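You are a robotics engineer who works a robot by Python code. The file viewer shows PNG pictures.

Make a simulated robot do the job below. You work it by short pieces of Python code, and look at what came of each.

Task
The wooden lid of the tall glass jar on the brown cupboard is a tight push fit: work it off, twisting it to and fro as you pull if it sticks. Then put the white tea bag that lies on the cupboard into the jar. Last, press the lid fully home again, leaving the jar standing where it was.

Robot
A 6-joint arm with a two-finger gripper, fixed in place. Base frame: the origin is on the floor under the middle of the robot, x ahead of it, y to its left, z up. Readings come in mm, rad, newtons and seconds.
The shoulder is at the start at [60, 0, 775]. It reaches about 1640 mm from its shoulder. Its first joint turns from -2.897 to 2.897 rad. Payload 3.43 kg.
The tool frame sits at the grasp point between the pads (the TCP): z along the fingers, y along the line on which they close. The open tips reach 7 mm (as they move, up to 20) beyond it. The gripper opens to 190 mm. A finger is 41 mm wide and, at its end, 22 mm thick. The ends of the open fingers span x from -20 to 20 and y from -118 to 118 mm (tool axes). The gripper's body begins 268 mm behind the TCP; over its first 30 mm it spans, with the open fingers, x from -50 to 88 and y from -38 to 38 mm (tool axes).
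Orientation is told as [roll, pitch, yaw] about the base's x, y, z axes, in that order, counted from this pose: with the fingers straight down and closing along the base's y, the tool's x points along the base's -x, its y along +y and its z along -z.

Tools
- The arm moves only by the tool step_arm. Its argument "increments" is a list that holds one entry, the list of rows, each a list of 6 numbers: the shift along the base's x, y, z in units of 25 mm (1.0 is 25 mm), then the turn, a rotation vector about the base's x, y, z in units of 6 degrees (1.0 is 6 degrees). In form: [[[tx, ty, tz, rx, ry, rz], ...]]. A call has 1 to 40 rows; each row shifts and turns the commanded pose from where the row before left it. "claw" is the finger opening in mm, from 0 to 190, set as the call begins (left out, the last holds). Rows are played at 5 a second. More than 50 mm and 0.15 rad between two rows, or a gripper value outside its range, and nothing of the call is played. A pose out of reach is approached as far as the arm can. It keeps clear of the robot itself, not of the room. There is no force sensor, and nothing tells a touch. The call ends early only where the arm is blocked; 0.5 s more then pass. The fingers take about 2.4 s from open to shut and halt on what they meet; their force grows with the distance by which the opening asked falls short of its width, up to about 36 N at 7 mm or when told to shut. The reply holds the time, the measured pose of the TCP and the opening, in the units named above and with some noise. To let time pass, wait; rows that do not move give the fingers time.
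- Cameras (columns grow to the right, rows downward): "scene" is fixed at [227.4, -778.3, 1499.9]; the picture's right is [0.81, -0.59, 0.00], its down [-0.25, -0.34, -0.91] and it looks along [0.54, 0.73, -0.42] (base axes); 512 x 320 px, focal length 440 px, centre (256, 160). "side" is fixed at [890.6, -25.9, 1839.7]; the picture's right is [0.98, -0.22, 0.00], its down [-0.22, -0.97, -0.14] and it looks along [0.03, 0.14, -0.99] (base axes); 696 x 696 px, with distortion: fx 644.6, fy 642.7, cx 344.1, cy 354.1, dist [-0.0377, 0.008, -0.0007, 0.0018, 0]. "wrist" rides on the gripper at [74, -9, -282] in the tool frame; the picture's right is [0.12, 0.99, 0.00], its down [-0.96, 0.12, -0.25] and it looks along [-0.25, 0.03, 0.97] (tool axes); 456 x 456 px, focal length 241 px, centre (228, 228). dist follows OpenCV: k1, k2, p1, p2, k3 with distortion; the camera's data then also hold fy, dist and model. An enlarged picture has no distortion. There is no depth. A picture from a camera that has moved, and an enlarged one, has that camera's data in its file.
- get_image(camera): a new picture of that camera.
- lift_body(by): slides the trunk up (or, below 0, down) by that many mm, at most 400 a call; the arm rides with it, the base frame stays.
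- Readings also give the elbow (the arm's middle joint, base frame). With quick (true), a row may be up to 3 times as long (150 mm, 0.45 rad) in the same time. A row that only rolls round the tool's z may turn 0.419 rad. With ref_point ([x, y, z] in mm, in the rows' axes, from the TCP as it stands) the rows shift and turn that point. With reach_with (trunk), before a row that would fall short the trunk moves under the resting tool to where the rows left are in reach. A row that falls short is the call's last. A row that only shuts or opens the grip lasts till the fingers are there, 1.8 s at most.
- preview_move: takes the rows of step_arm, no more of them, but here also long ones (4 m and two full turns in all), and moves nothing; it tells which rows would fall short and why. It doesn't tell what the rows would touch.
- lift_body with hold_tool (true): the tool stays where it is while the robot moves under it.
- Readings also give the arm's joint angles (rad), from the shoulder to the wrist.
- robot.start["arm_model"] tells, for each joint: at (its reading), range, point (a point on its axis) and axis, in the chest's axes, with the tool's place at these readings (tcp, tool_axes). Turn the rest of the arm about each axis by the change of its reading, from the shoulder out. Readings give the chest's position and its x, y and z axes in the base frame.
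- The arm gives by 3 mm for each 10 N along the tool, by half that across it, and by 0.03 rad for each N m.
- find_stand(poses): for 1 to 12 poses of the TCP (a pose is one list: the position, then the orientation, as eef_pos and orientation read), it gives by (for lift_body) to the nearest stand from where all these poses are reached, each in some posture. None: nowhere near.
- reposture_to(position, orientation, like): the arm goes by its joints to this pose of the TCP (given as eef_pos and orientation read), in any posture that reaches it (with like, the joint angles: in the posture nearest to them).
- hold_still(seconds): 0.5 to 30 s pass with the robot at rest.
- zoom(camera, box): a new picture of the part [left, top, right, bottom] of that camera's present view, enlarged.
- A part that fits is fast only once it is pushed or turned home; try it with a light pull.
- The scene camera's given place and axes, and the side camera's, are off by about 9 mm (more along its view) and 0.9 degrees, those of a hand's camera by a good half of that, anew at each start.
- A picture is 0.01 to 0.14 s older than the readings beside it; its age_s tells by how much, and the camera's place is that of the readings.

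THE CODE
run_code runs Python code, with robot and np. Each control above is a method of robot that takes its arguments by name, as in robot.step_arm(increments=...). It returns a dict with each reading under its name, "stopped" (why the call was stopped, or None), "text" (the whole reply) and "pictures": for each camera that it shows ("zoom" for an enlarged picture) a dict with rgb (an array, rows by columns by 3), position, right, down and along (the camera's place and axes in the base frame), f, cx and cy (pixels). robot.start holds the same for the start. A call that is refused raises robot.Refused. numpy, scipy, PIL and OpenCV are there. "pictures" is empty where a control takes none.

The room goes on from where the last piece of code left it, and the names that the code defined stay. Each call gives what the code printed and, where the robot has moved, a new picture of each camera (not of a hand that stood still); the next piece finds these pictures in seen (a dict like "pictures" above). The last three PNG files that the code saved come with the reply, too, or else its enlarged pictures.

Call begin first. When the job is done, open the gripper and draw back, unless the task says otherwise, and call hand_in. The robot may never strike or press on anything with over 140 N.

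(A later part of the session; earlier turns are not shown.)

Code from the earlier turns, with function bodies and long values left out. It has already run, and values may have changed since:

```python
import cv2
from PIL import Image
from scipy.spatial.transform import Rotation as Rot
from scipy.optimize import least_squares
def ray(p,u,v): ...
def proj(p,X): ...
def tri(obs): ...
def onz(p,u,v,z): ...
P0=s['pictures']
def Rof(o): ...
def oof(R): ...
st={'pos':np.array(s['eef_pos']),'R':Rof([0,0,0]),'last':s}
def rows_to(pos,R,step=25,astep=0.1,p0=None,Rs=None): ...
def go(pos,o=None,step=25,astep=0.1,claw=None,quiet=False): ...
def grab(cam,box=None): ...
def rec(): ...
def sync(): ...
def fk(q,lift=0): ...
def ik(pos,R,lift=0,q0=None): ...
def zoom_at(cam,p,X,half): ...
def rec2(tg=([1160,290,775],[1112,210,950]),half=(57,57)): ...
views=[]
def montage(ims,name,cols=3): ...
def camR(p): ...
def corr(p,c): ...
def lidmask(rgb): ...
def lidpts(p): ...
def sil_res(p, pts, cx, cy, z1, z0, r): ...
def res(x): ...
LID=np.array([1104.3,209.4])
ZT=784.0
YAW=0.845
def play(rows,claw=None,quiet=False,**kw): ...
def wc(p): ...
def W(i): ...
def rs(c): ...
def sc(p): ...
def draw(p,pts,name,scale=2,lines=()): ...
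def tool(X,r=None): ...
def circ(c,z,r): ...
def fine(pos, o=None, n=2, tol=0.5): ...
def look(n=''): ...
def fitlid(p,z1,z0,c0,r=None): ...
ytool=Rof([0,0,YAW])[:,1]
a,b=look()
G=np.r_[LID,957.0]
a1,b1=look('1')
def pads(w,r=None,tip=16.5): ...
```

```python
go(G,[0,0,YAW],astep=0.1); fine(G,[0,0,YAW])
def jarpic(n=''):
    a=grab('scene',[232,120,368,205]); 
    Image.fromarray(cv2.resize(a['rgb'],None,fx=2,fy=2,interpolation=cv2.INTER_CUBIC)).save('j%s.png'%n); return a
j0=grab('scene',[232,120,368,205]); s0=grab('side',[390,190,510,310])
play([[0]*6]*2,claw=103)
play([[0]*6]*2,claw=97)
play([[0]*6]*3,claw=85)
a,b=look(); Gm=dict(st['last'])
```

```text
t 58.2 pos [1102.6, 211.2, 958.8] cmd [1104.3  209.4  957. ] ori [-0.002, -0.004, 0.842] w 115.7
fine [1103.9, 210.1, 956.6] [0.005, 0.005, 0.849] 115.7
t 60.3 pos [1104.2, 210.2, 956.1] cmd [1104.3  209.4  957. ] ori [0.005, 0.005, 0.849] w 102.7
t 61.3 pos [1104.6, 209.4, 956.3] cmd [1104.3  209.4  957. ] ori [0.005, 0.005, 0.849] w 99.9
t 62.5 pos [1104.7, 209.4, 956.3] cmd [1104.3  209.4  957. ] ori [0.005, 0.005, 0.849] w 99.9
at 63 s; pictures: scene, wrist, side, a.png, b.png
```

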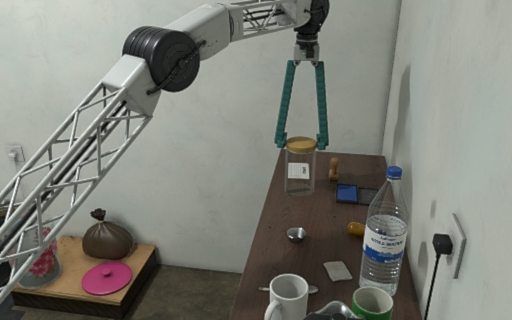

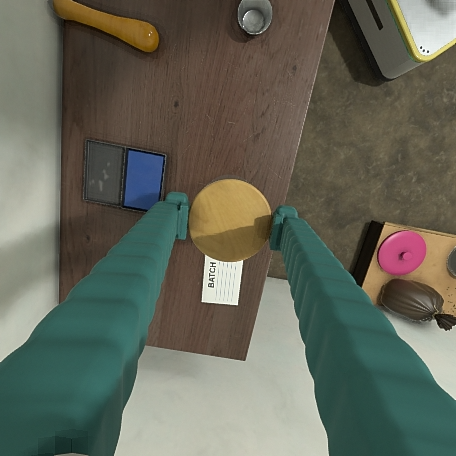

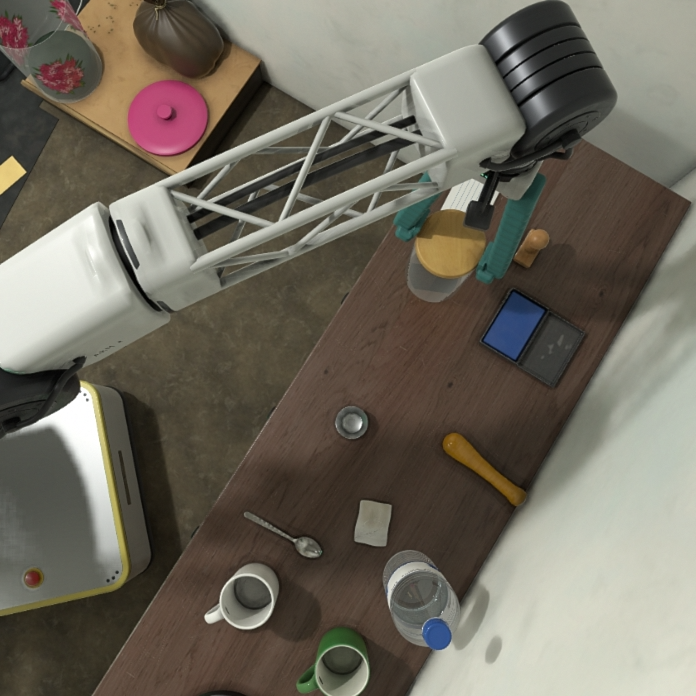

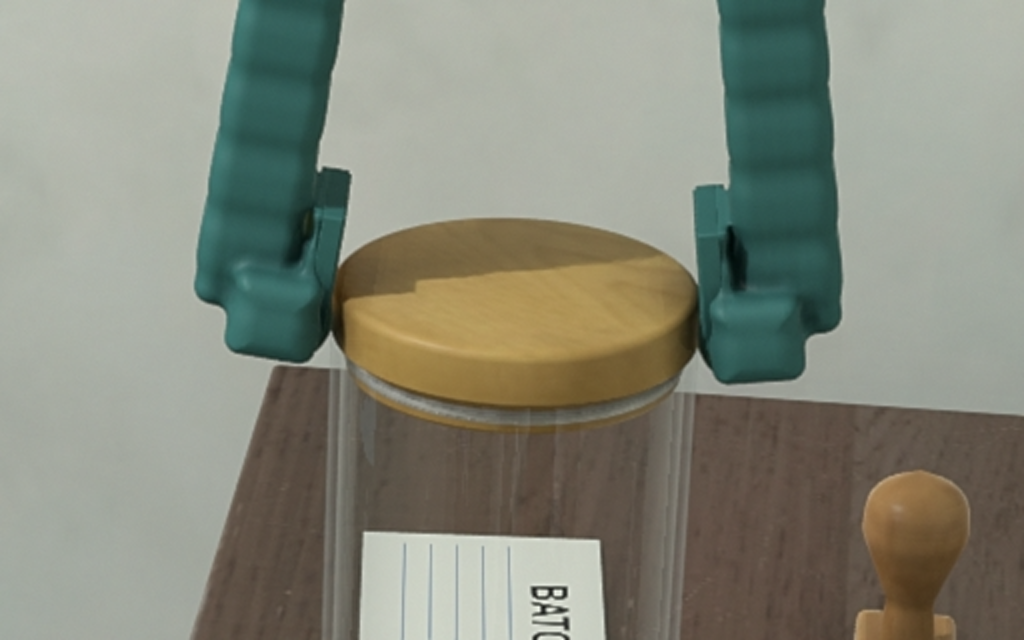

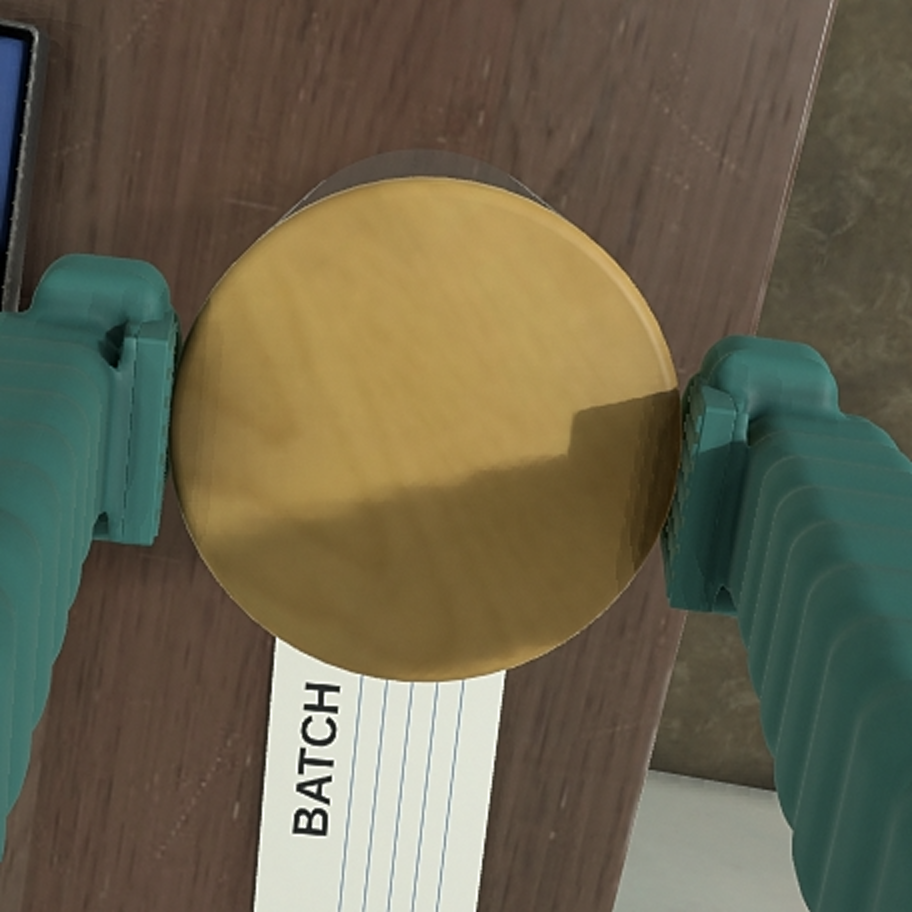

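```python
def twist(n,amp,dz):
    # n cycles: +amp, -2amp, +amp (deg), dz total per cycle
    rows=[]
    for k in range(n):
        for sgn in (1,-1,-1,1): rows.append([0,0,dz/4/25,0,0,sgn*amp/6])
    return play(rows)
twist(4,7,1.0)
a,b=look(); j=jarpic()
```

```text
t 66.2 pos [1104.2, 209.0, 959.5] cmd [1104.3  209.4  961. ] ori [0.006, 0.009, 0.85] w 99.9
at 66 s; pictures: scene, wrist, side, a.png, b.png, j.png
```

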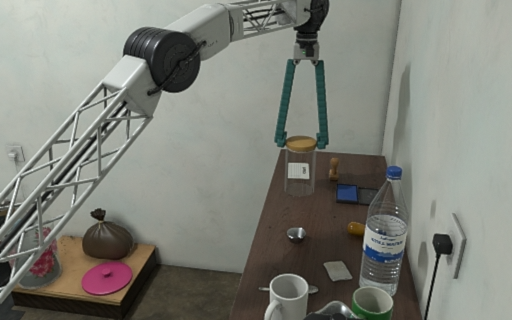

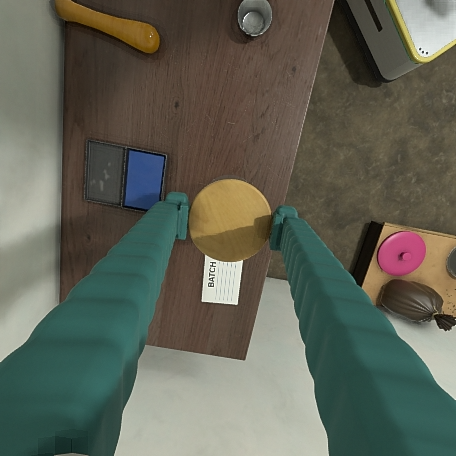

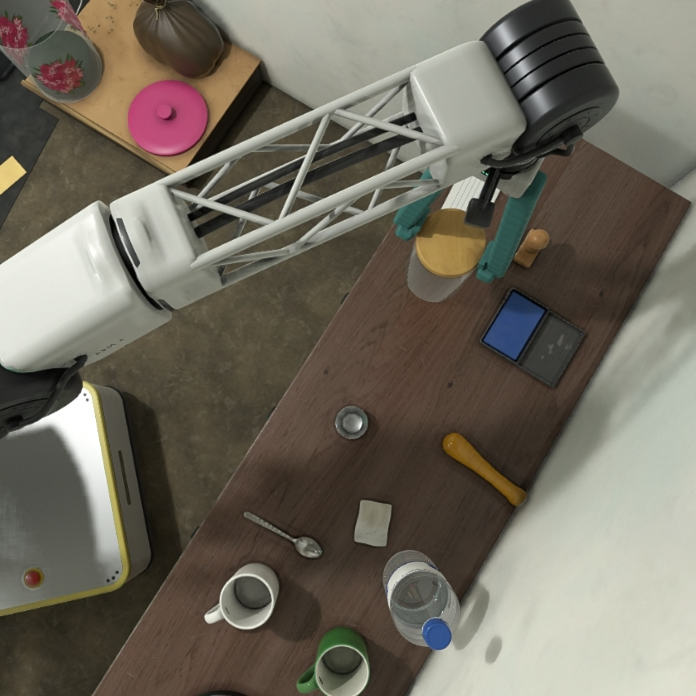

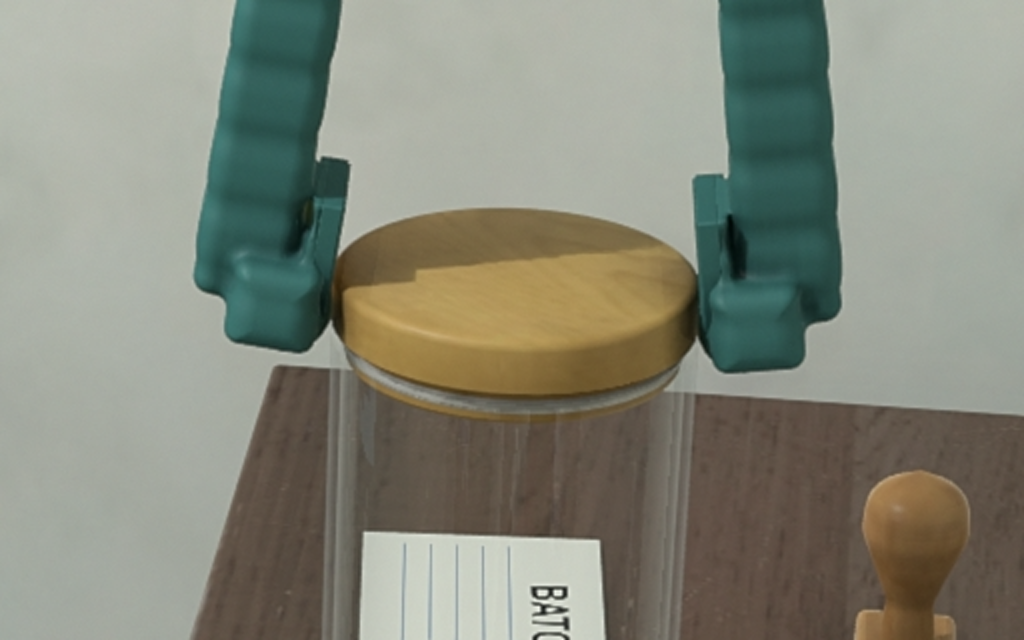

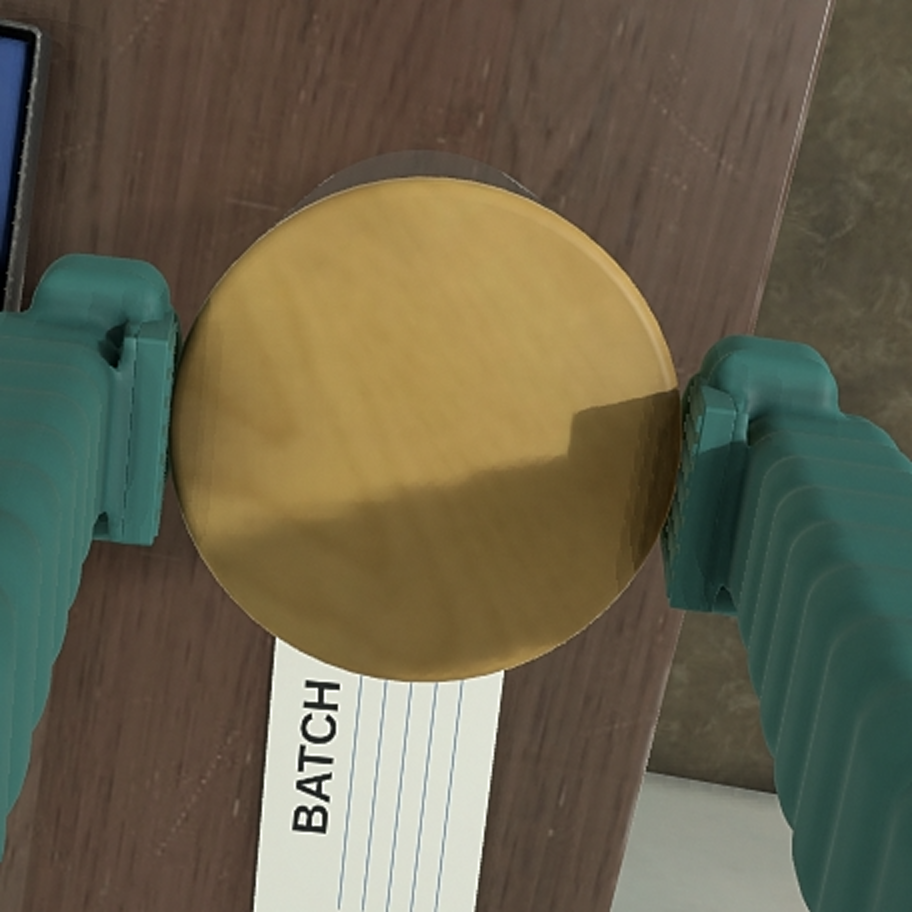

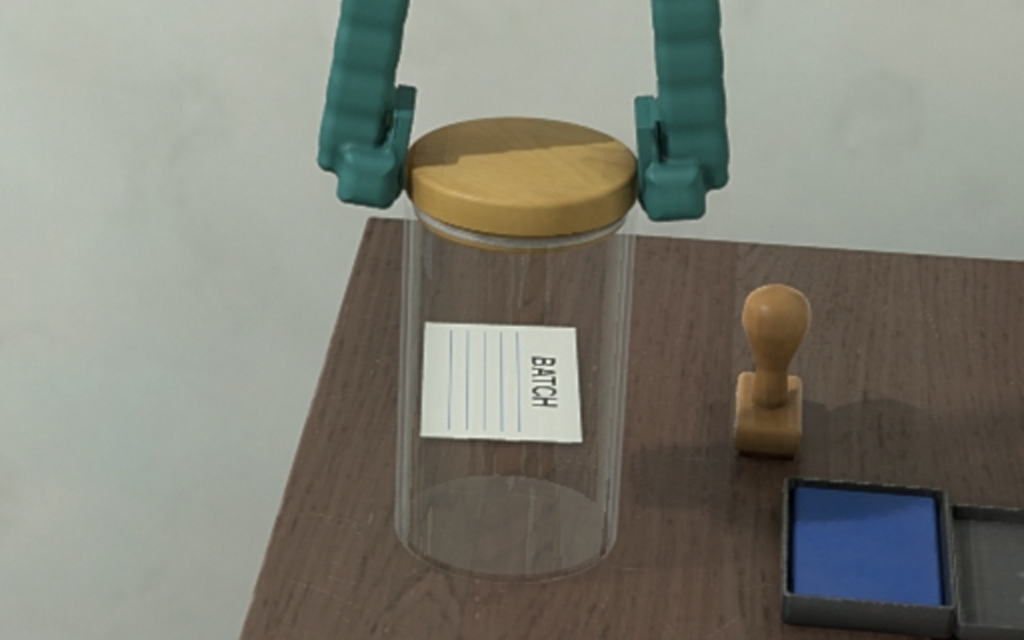

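```python
twist(6,7,1.0)
a=grab('scene',[258,118,344,172]); Image.fromarray(cv2.resize(a['rgb'],None,fx=2,fy=2,interpolation=cv2.INTER_CUBIC)).save('a.png')
j2=grab('scene',[232,120,368,205])
def cmp(ps,name,box=(180,40,340,310),k=3):
    l,t,r_,b_=box
    montage([cv2.resize(p['rgb'][t:b_,l:r_],None,fx=k,fy=k,interpolation=cv2.INTER_CUBIC) for p in ps],name,cols=len(ps))
cmp([j0,j,j2],'c.png')
```

```text
t 71.5 pos [1104.3, 209.6, 965.3] cmd [1104.3  209.4  967. ] ori [0.004, 0.006, 0.843] w 99.9
at 72 s; pictures: scene, wrist, side, a.png, c.png
```

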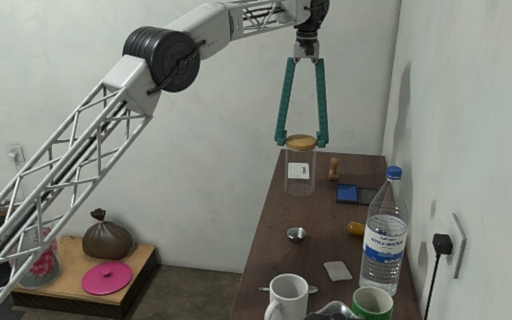

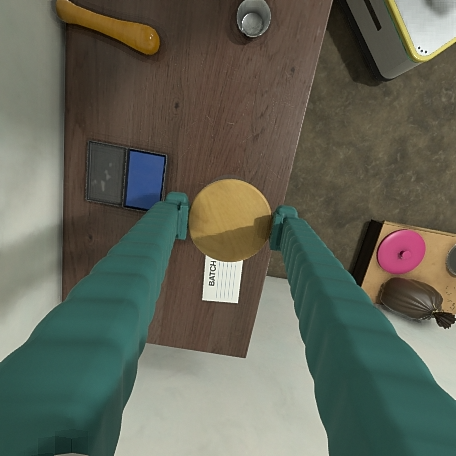

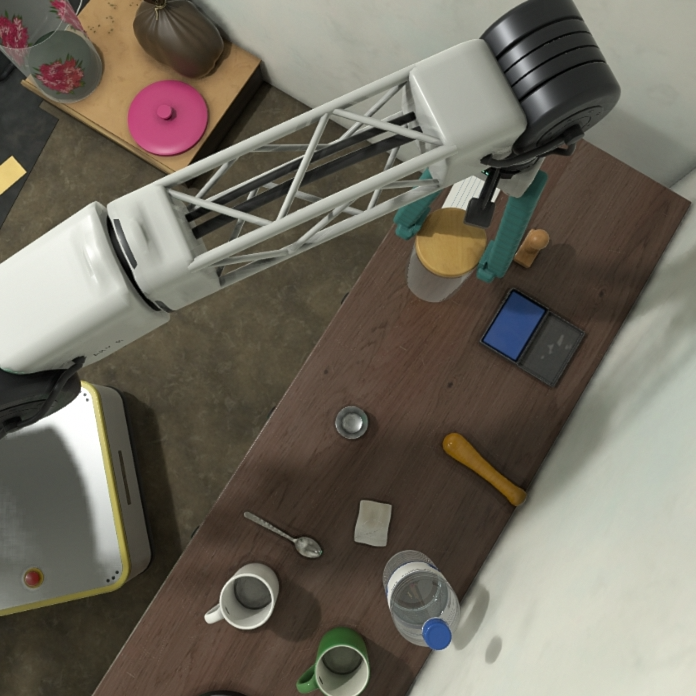

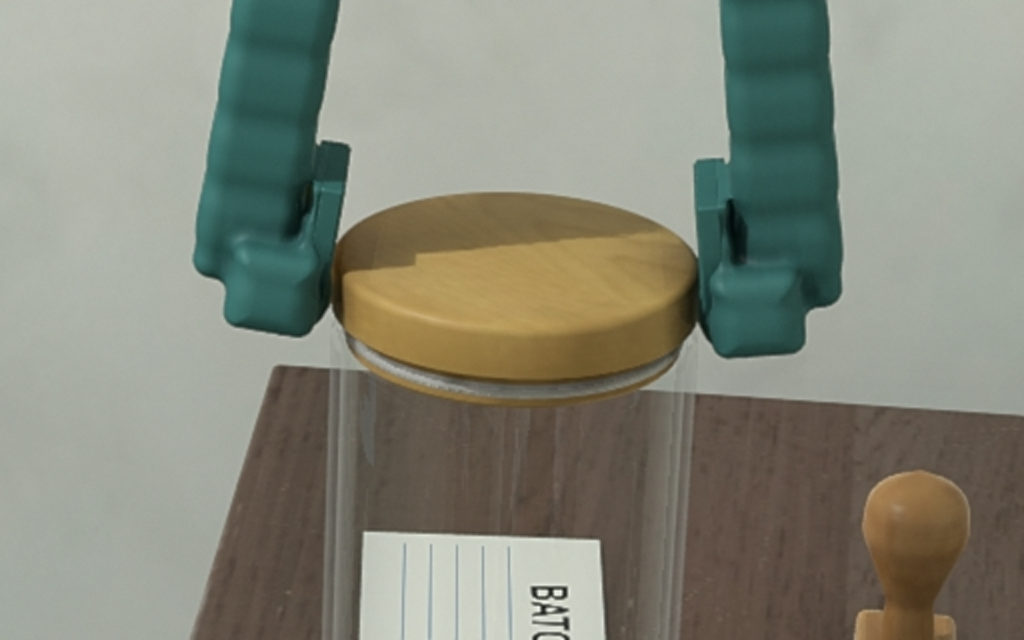

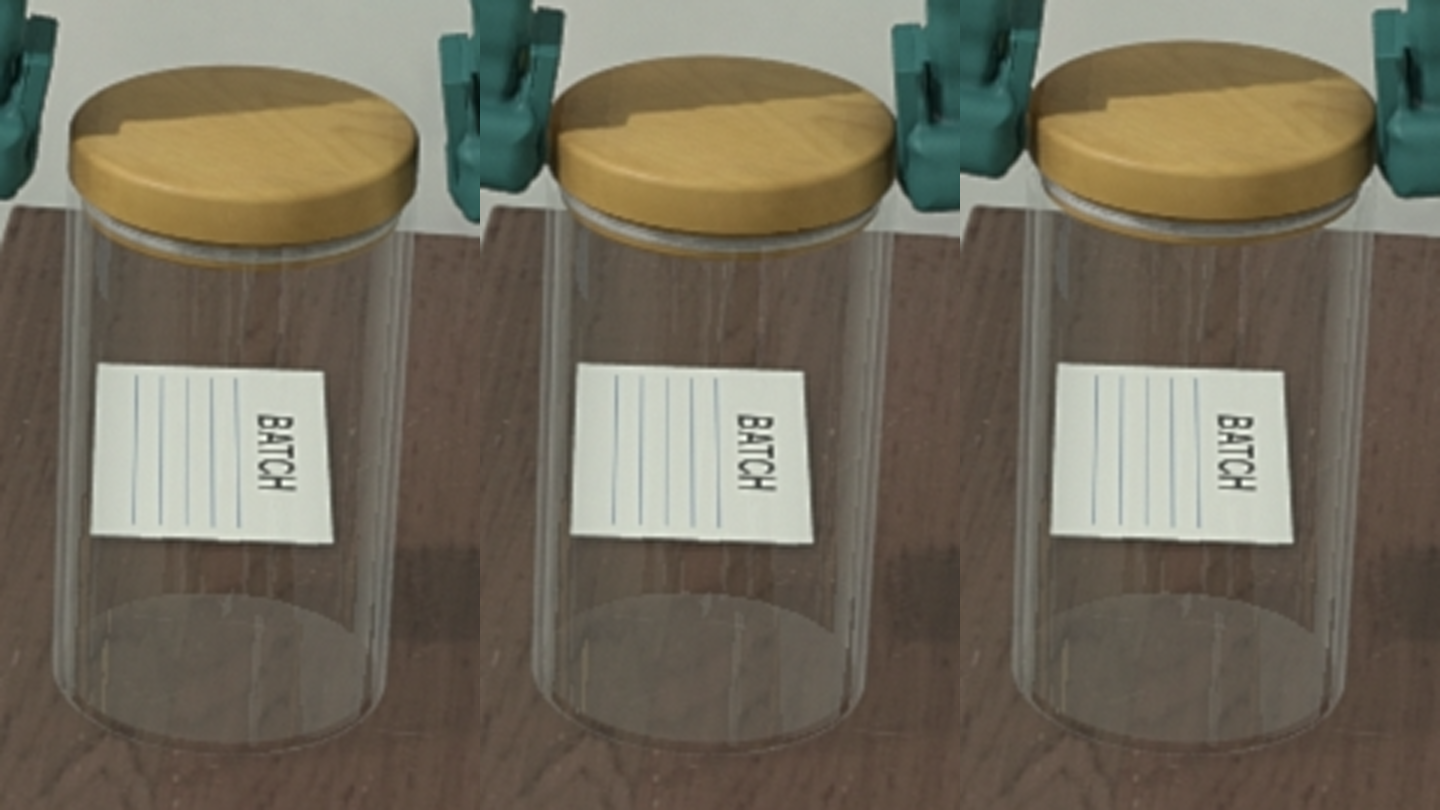

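```python
twist(5,7,1.0); j3=grab('scene',[232,120,368,205])
twist(5,7,1.2); j4=grab('scene',[232,120,368,205])
cmp([j0,j3,j4],'c.png')
```

```text
t 75.9 pos [1104.6, 208.4, 966.8] cmd [1104.3  209.4  972. ] ori [0.006, 0.007, 0.849] w 99.9
t 80.4 pos [1105.4, 209.2, 973.2] cmd [1104.3  209.4  978. ] ori [0.003, 0.006, 0.847] w 99.9
at 80 s; pictures: scene, wrist, side, c.png
```

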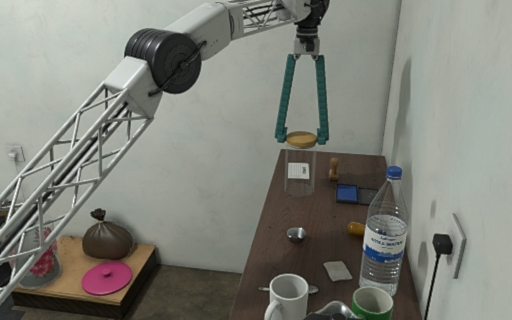

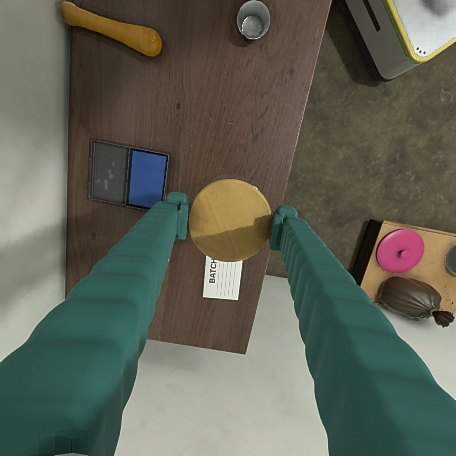

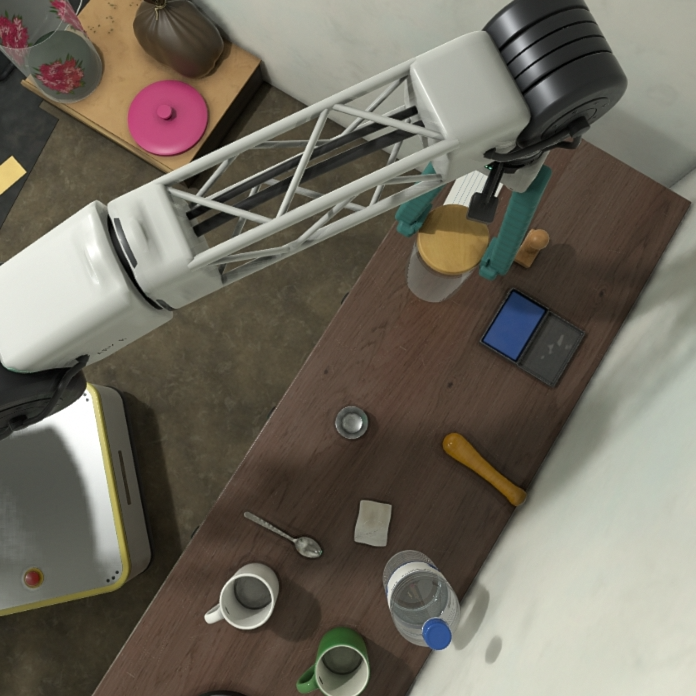

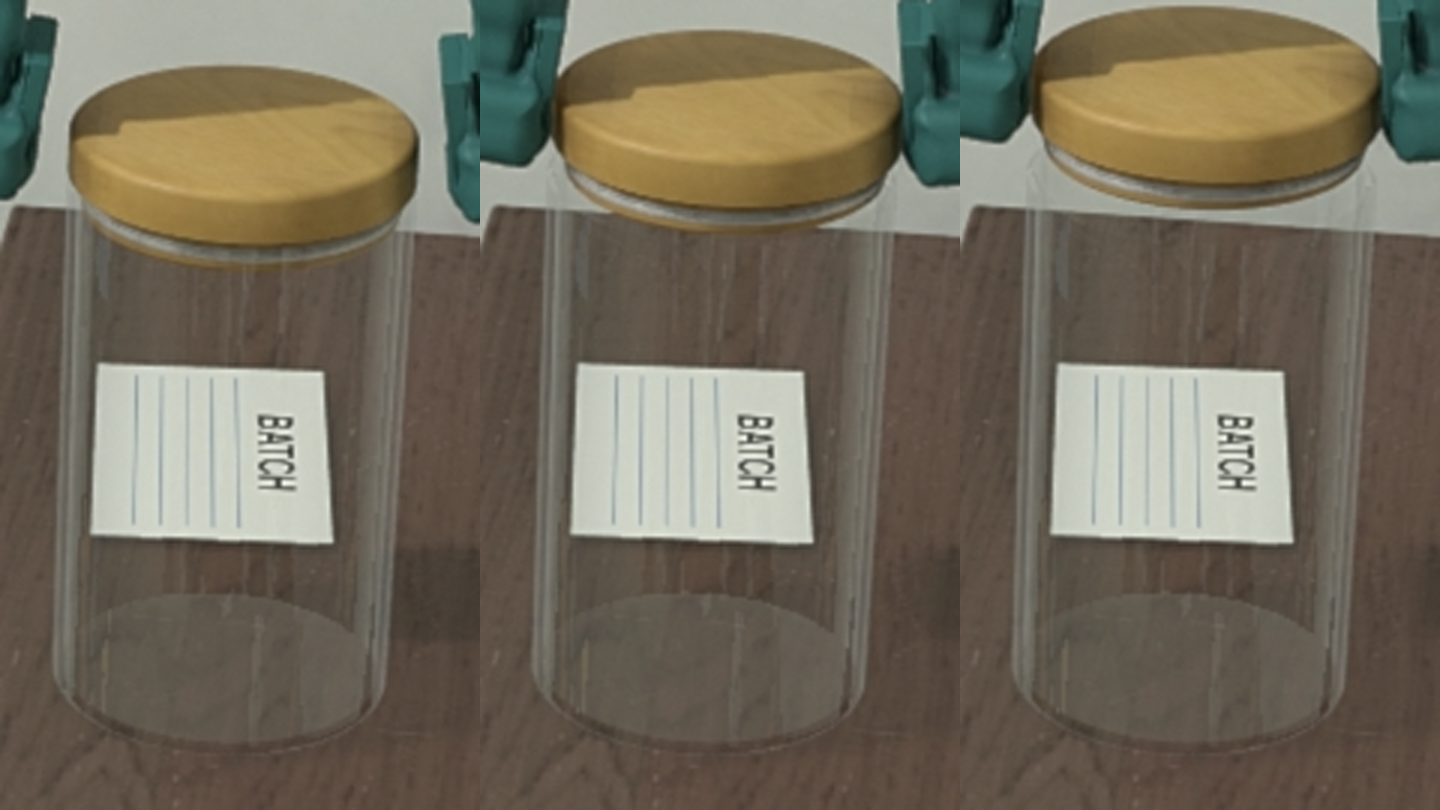

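```python
twist(2,5,2.5)
play([[0,0,3/25,0,0,0]]*4); j5=grab('scene',[232,110,368,195])
play([[0,0,5/25,0,0,0]]*4); 
j6=grab('scene',[232,110,368,195]); j7=grab('scene',[232,120,368,205])
cmp([j5,j6,j7],'c.png',box=(180,0,340,320),k=3)
b=grab('wrist',[160,150,310,300]); Image.fromarray(b['rgb']).save('b.png')
```

```text
t 82.4 pos [1105.2, 209.7, 979.9] cmd [1104.3  209.4  983. ] ori [0.003, 0.007, 0.85] w 99.9
t 83.5 pos [1104.8, 208.9, 990.1] cmd [1104.3  209.4  995. ] ori [0.003, 0.007, 0.85] w 99.9
t 84.7 pos [1102.9, 207.5, 1011.7] cmd [1104.3  209.4 1015. ] ori [0.003, 0.005, 0.851] w 99.9
at 85 s; pictures: scene, wrist, side, c.png, b.png
```

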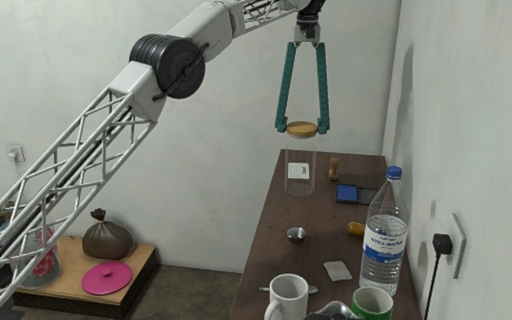

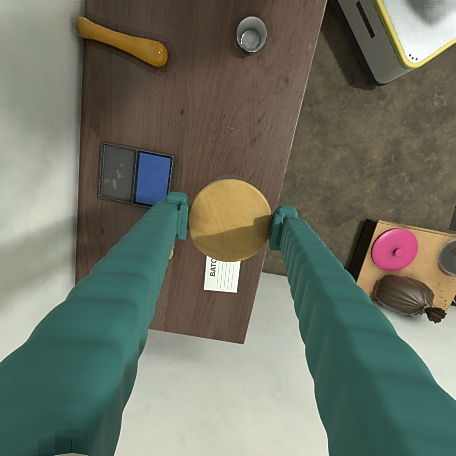

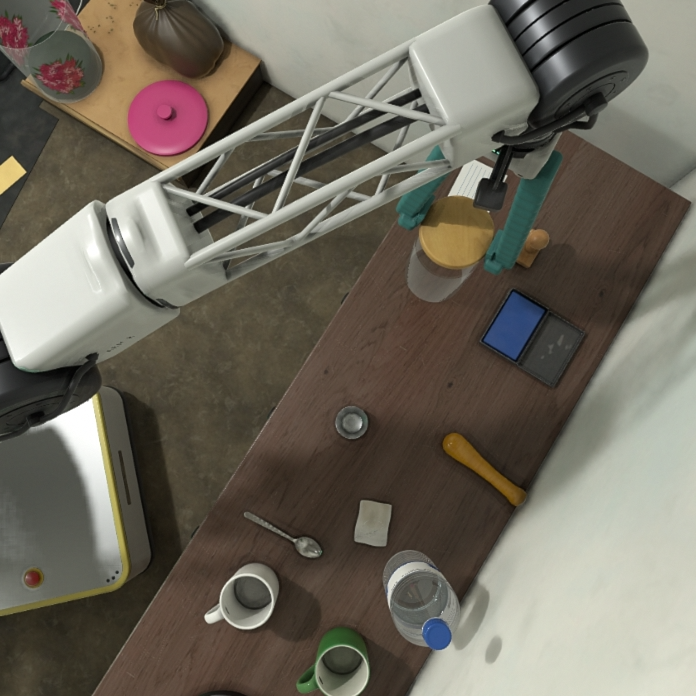

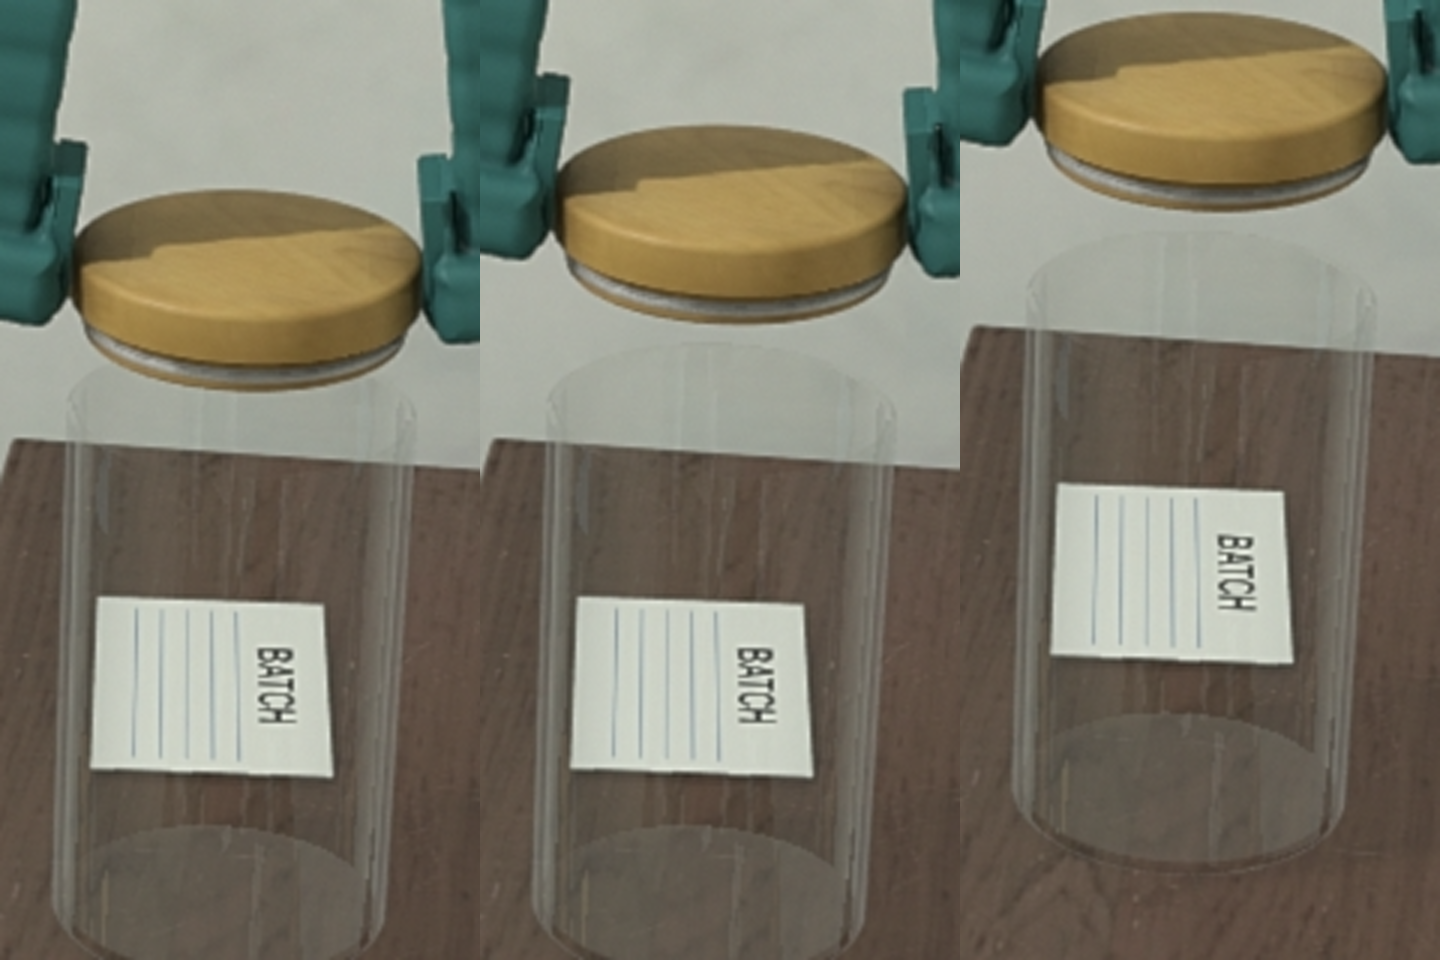

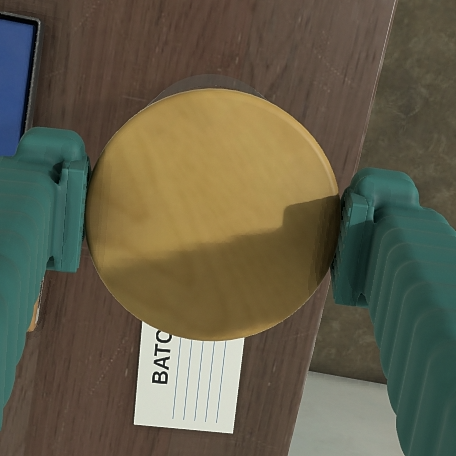

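```python
p=wc(seen['wrist'])
for n,(u,v) in dict(cup=(251,36),pestle=(153,54),pad=(175,153),pad2=(172,208),edge1=(325,5),edge2=(290,150),free=(222,105)).items(): print(n,onz(p,u,v,ZT))
SP=onz(p,226,108,ZT)[:2]; print(SP)
sync()
go([*SP,1010],[0,0,YAW],step=15)
go([*SP,830],[0,0,YAW],step=15)
fine([*SP,830],[0,0,YAW])
def scz(X,hw=44,name='a.png'):
    u,v=proj(sc(P0['scene']),np.array(X,float))[0]; hh=hw*0.625
    a=grab('scene',[u-hw,v-hh,u+hw,v+hh])
    if name: Image.fromarray(cv2.resize(a['rgb'],None,fx=2,fy=2,interpolation=cv2.INTER_CUBIC)).save(name)
    return a
a=scz([*SP,810])
```

```text
cup [907.68 -10.46 784.  ]
pestle [1071.11  -88.1   784.  ]
pad [1143.33   72.52  784.  ]
pad2 [1216.54  157.71  784.  ]
edge1 [775.43  23.65 784.  ]
edge2 [949.83 197.73 784.  ]
free [1015.33   53.38  784.  ]
[1011.97   62.06]
t 87.5 pos [1014.6, 63.0, 1010.2] cmd [1011.97   62.06 1010.  ] ori [0.006, -0.002, 0.846] w 99.9
t 90.5 pos [1015.1, 62.6, 829.3] cmd [1011.97   62.06  830.  ] ori [0.0, 0.005, 0.845] w 99.9
fine [1013.2, 62.4, 829.4] [-0.008, -0.001, 0.846] 99.9
at 92 s; pictures: scene, wrist, side, a.png
```

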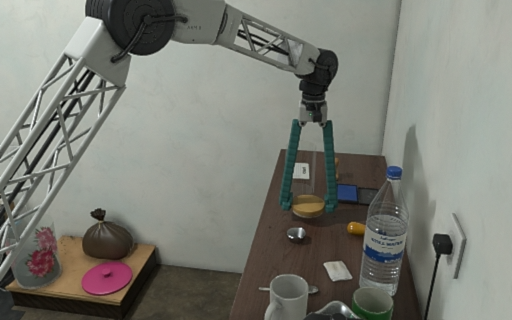

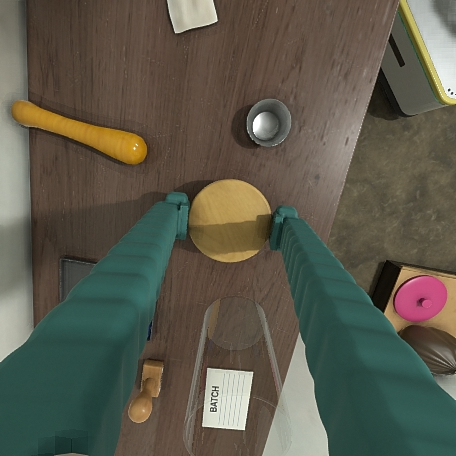

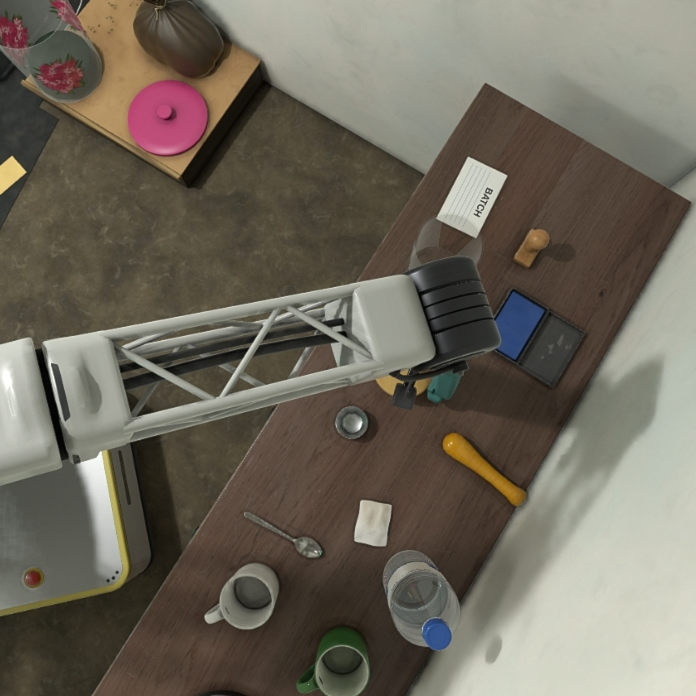

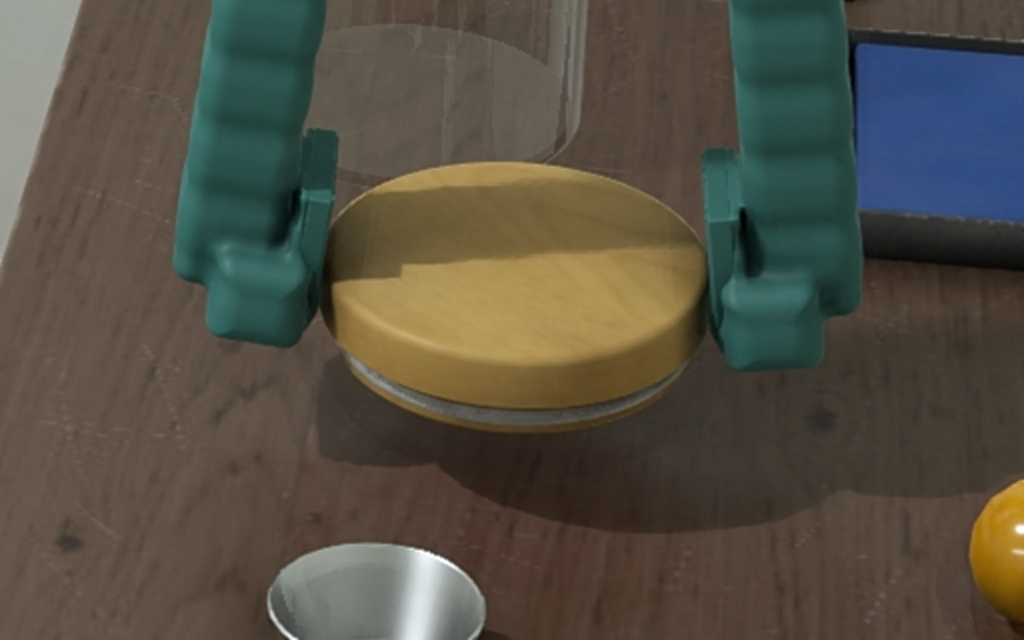

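```python
go([*SP,814],step=5)
zs=[st['last']['eef_pos'][2]]
for k in range(10):
    r=play([[0,0,-2/25,0,0,0],[0]*6],quiet=True); zs.append(r['eef_pos'][2]); print(st['pos'][2],r['eef_pos'],r['orientation'],r['width'])
    if len(zs)>2 and zs[-3]-zs[-1]<1.5: break
a=scz([*SP,810]); b=grab('wrist',[160,150,310,300]); Image.fromarray(b['rgb']).save('b.png')
```

```text
t 93.1 pos [1011.2, 62.3, 814.4] cmd [1011.97   62.06  814.  ] ori [-0.005, 0.001, 0.846] w 99.9
812.0 [1011.2, 62.4, 812.5] [-0.005, 0.0, 0.846] 99.9
810.0 [1011.8, 61.6, 811.5] [-0.005, 0.0, 0.846] 99.9
808.0 [1011.1, 61.9, 808.7] [-0.005, 0.0, 0.846] 99.9
806.0 [1011.4, 62.0, 806.5] [-0.007, 0.001, 0.844] 99.9
804.0 [1011.4, 62.1, 803.8] [-0.006, 0.0, 0.845] 99.9
802.0 [1011.1, 62.2, 802.8] [-0.006, 0.002, 0.845] 99.9
800.0 [1011.5, 61.7, 803.0] [-0.003, 0.001, 0.845] 99.9
at 97 s; pictures: scene, wrist, side, a.png, b.png
```

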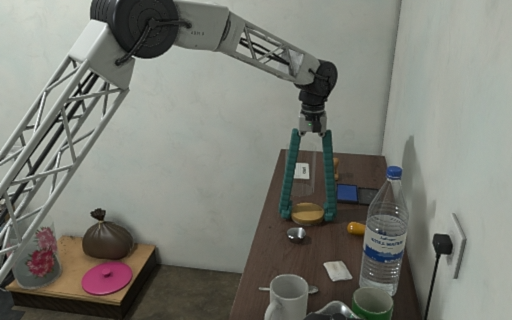

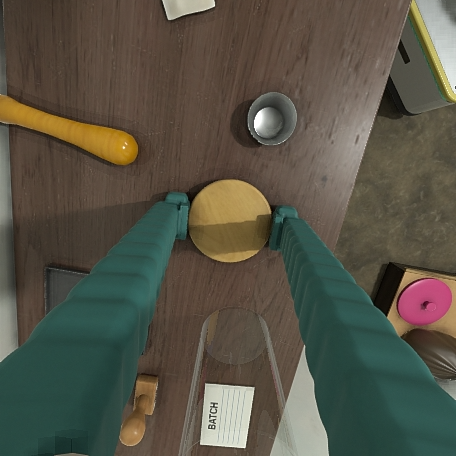

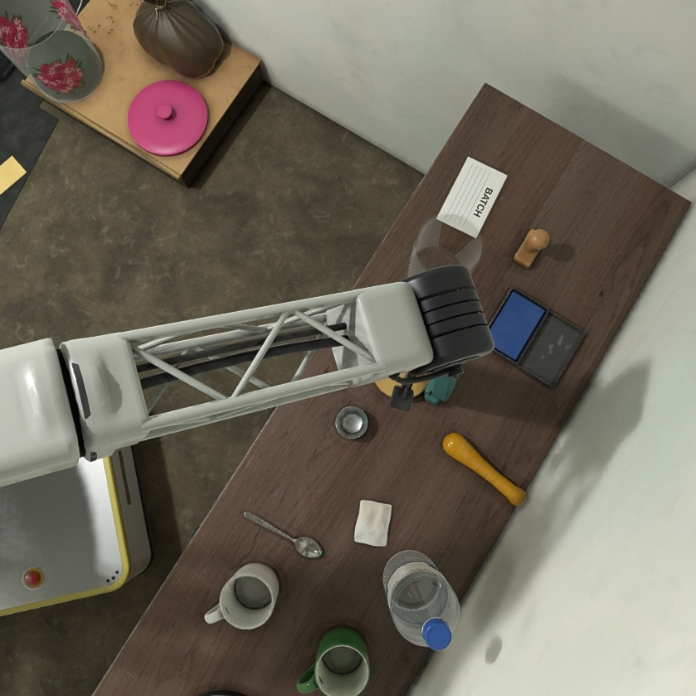

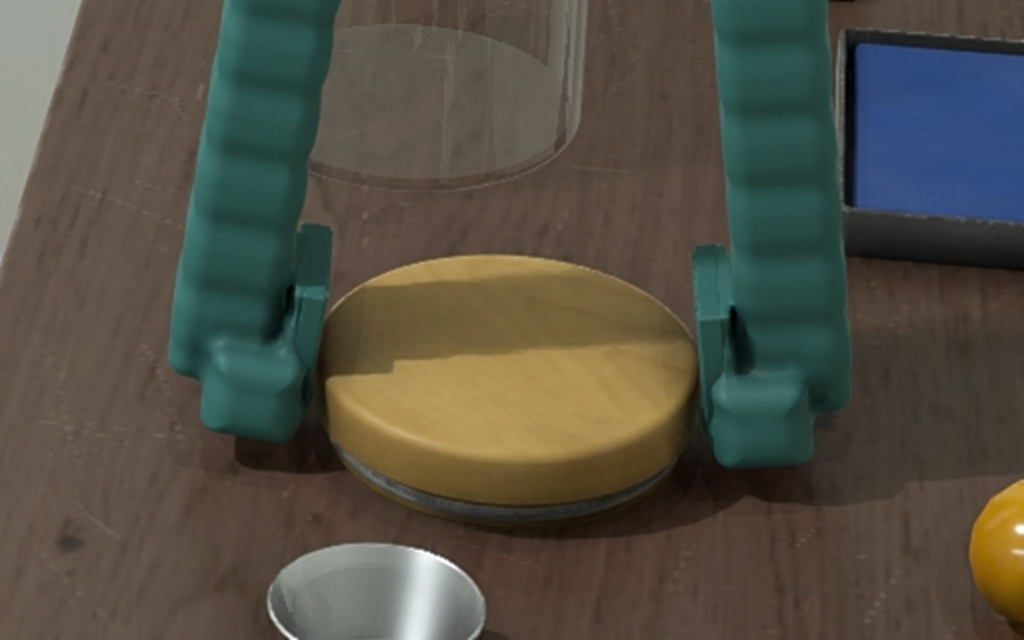

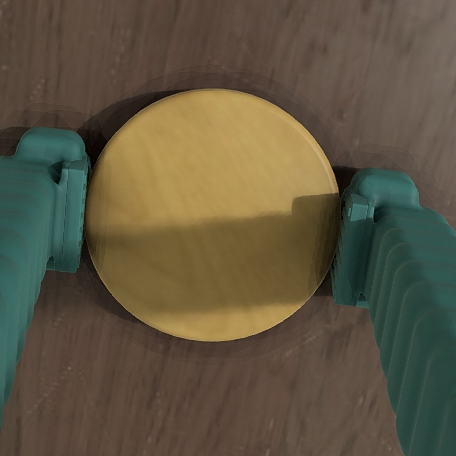

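```python
ZL=803.0
play([[0,0,2.5/25,0,0,0],[0]*6]); LP=dict(st['last'])
play([[0]*6]*3,claw=120)
sync()
go([*SP,850],[0,0,YAW],step=10)
bl=grab('wrist',[160,150,310,300]); print(fitlid(wc(bl),959.5-153.3,946-153.3,SP))
go([*SP,900],step=20)
go([900,-90,900],[0,0,YAW],step=20,claw=100)
v=rec2(tg=([909,-168,785],[953,-265,800]),half=(45,70))
montage([v['z'][0]['rgb'],v['z'][1]['rgb'],bl['rgb']],'m.png')
a=scz([915,-190,800],hw=56)
```

```text
t 97.6 pos [1011.3, 62.6, 803.8] cmd [1011.97   62.06  802.5 ] ori [-0.006, 0.001, 0.845] w 99.9
t 98.9 pos [1011.4, 62.7, 803.5] cmd [1011.97   62.06  802.5 ] ori [-0.006, 0.001, 0.845] w 120.1
t 100.3 pos [1009.7, 62.0, 850.6] cmd [1011.97   62.06  850.  ] ori [-0.001, 0.0, 0.845] w 120.1
(array([1011.31,   62.57,   48.9 ]), np.float64(0.13004761120672015))
t 101.4 pos [1010.9, 60.5, 901.0] cmd [1011.97   62.06  900.  ] ori [-0.001, 0.0, 0.845] w 120.1
t 103.9 pos [899.2, -90.7, 899.1] cmd [900. -90. 900.] ori [0.001, -0.004, 0.844] w 99.9
12 [899.4 -90.5 899.2] [-0.    0.    0.84]
at 104 s; pictures: scene, wrist, side, m.png, a.png
```

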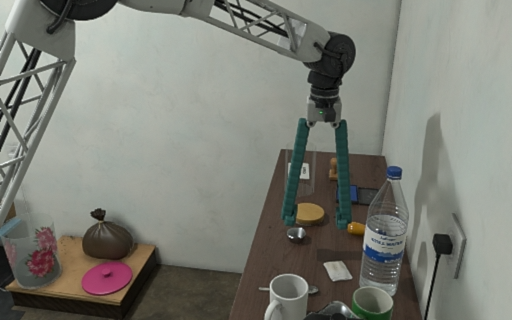

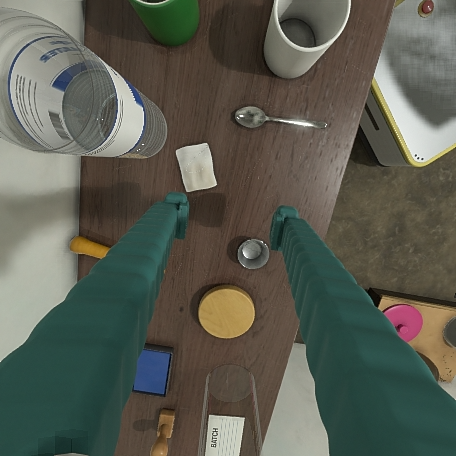

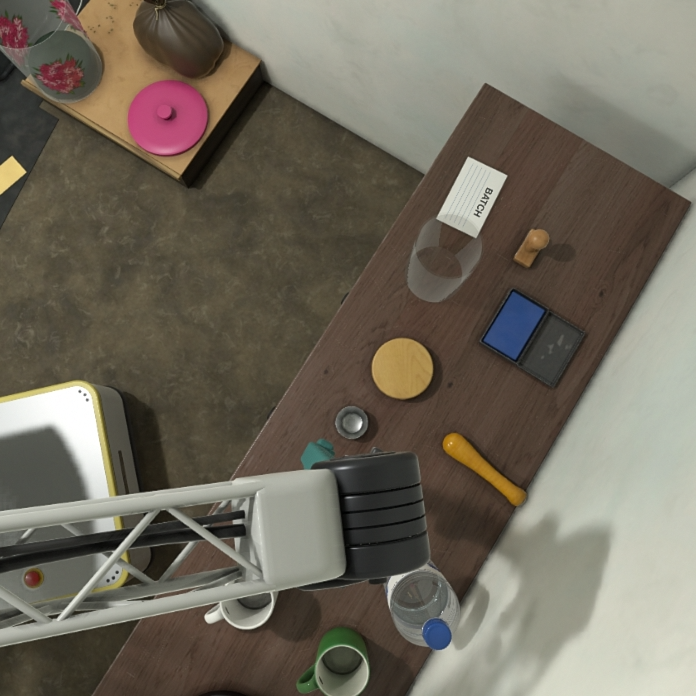

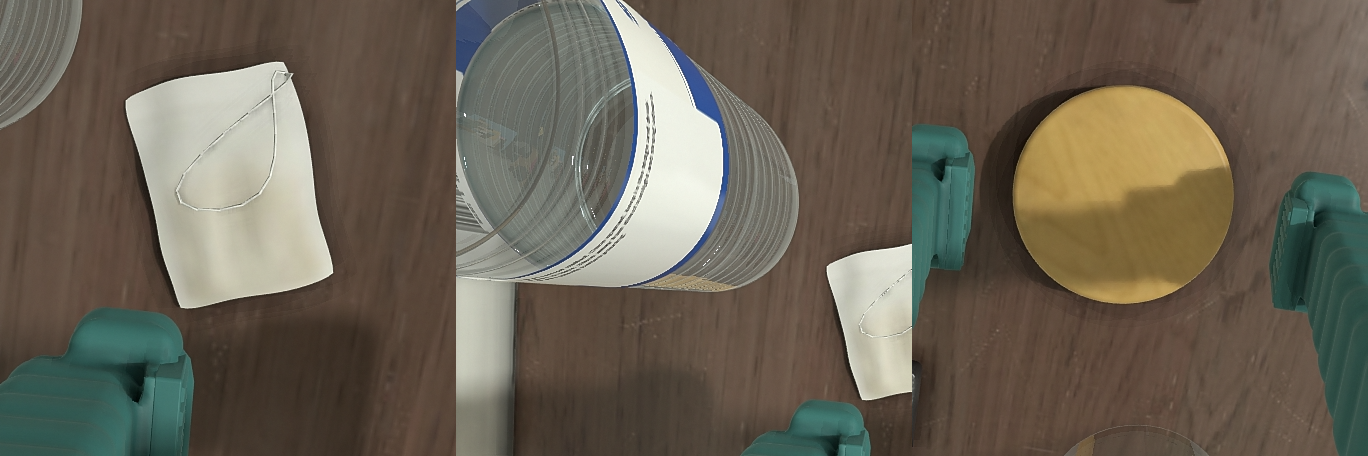

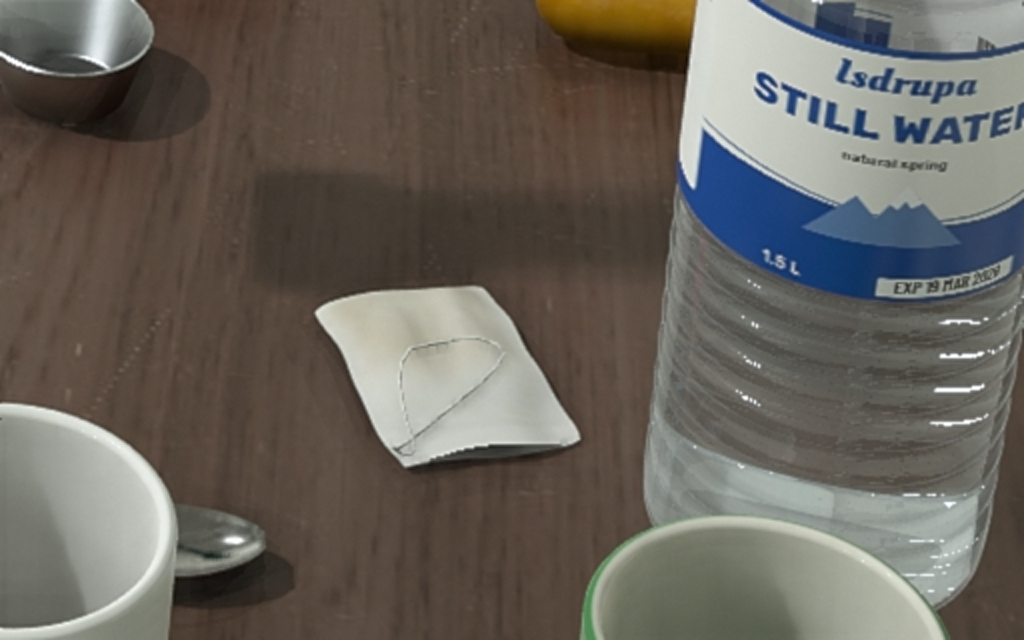

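```python
zA=wc(views[12]['z'][0]); zB=wc(views[7]['z'][2]); zC=wc(views[12]['z'][1])
for n,(ua,ub) in dict(c1=((283,62),(195,141)),c2=((333,273),(305,200)),c3=((183,309),(268,281))).items():
    print(n,tri([(zA,*ua),(zB,*ub)]))
BC=np.array([onz(zA,u,v,ZT) for u,v in [(283,62),(333,273),(183,309),(125,100)]]); print(BC, BC.mean(0))
la=(BC[1]-BC[0]+BC[2]-BC[3])/2; sa=(BC[3]-BC[0]+BC[2]-BC[1])/2; print(la,np.linalg.norm(la),np.degrees(np.arctan2(la[1],la[0])),sa,np.linalg.norm(sa),np.degrees(np.arctan2(sa[1],sa[0])))
# bottle silhouette lines (vertical cylinder) in two wrist views
w7=W(7); w12=W(12)
def cylres(p,pts,c,r):
    out=[]
    for u,v in pts:
        o,d=ray(p,u,v); d2=d[:2]/np.linalg.norm(d[:2]); e=c-o[:2]; out.append(abs(e[0]*d2[1]-e[1]*d2[0])-r)
    return out
so=least_squares(lambda v: cylres(zC,[(700-456,290),(600-456,286),(520-456,283),(690-456,60),(660-456,30),(730-456,100)],v[:2],v[2])+cylres(w7,[(90,182),(60,185),(30,189)],v[:2],v[2])+list(np.array(cylres(sc(a),[(652/2,420/2),(680/2,150/2),(1005/2,400/2)],v[:2],v[2]))*0.3),[953,-255,46])
print(so.x,so.fun); BOT=so.x
print([np.linalg.norm(onz(zC,u-456,v,ZT+12)[:2]-BOT[:2]) for u,v in [(798,200),(780,262),(790,165)]])
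print('spoon',onz(w12,235,117,ZT+5),onz(w12,268,119,ZT+5))
```

```text
c1 (array([ 874.37, -190.98,  781.37]), [0.2, 0.2])
c2 (array([ 897.89, -130.14,  784.52]), [0.1, 0.1])
c3 (array([ 944.65, -147.97,  782.39]), [0.0, 0.0])
[[ 874.09 -190.71  784.  ]
 [ 898.03 -130.11  784.  ]
 [ 944.27 -147.96  784.  ]
 [ 920.62 -209.22  784.  ]] [ 909.25 -169.5   784.  ]
[23.8  60.93  0.  ] 65.41039972264383 68.66688662206846 [ 46.39 -18.18   0.  ] 49.823969820866154 -21.397921424026354
[ 947.75 -266.99   44.57] [-0.97  0.19  0.83 -1.2   0.22 -3.64  1.07  2.16  1.59 -0.72 -0.42  0.32]
[np.float64(46.48891780405999), np.float64(47.74284515621123), np.float64(44.866193019396434)]
spoon [ 817.92 -196.44  789.  ] [ 779.01 -166.38  789.  ]
at 104 s; pictures: none, as the robot has not moved
```

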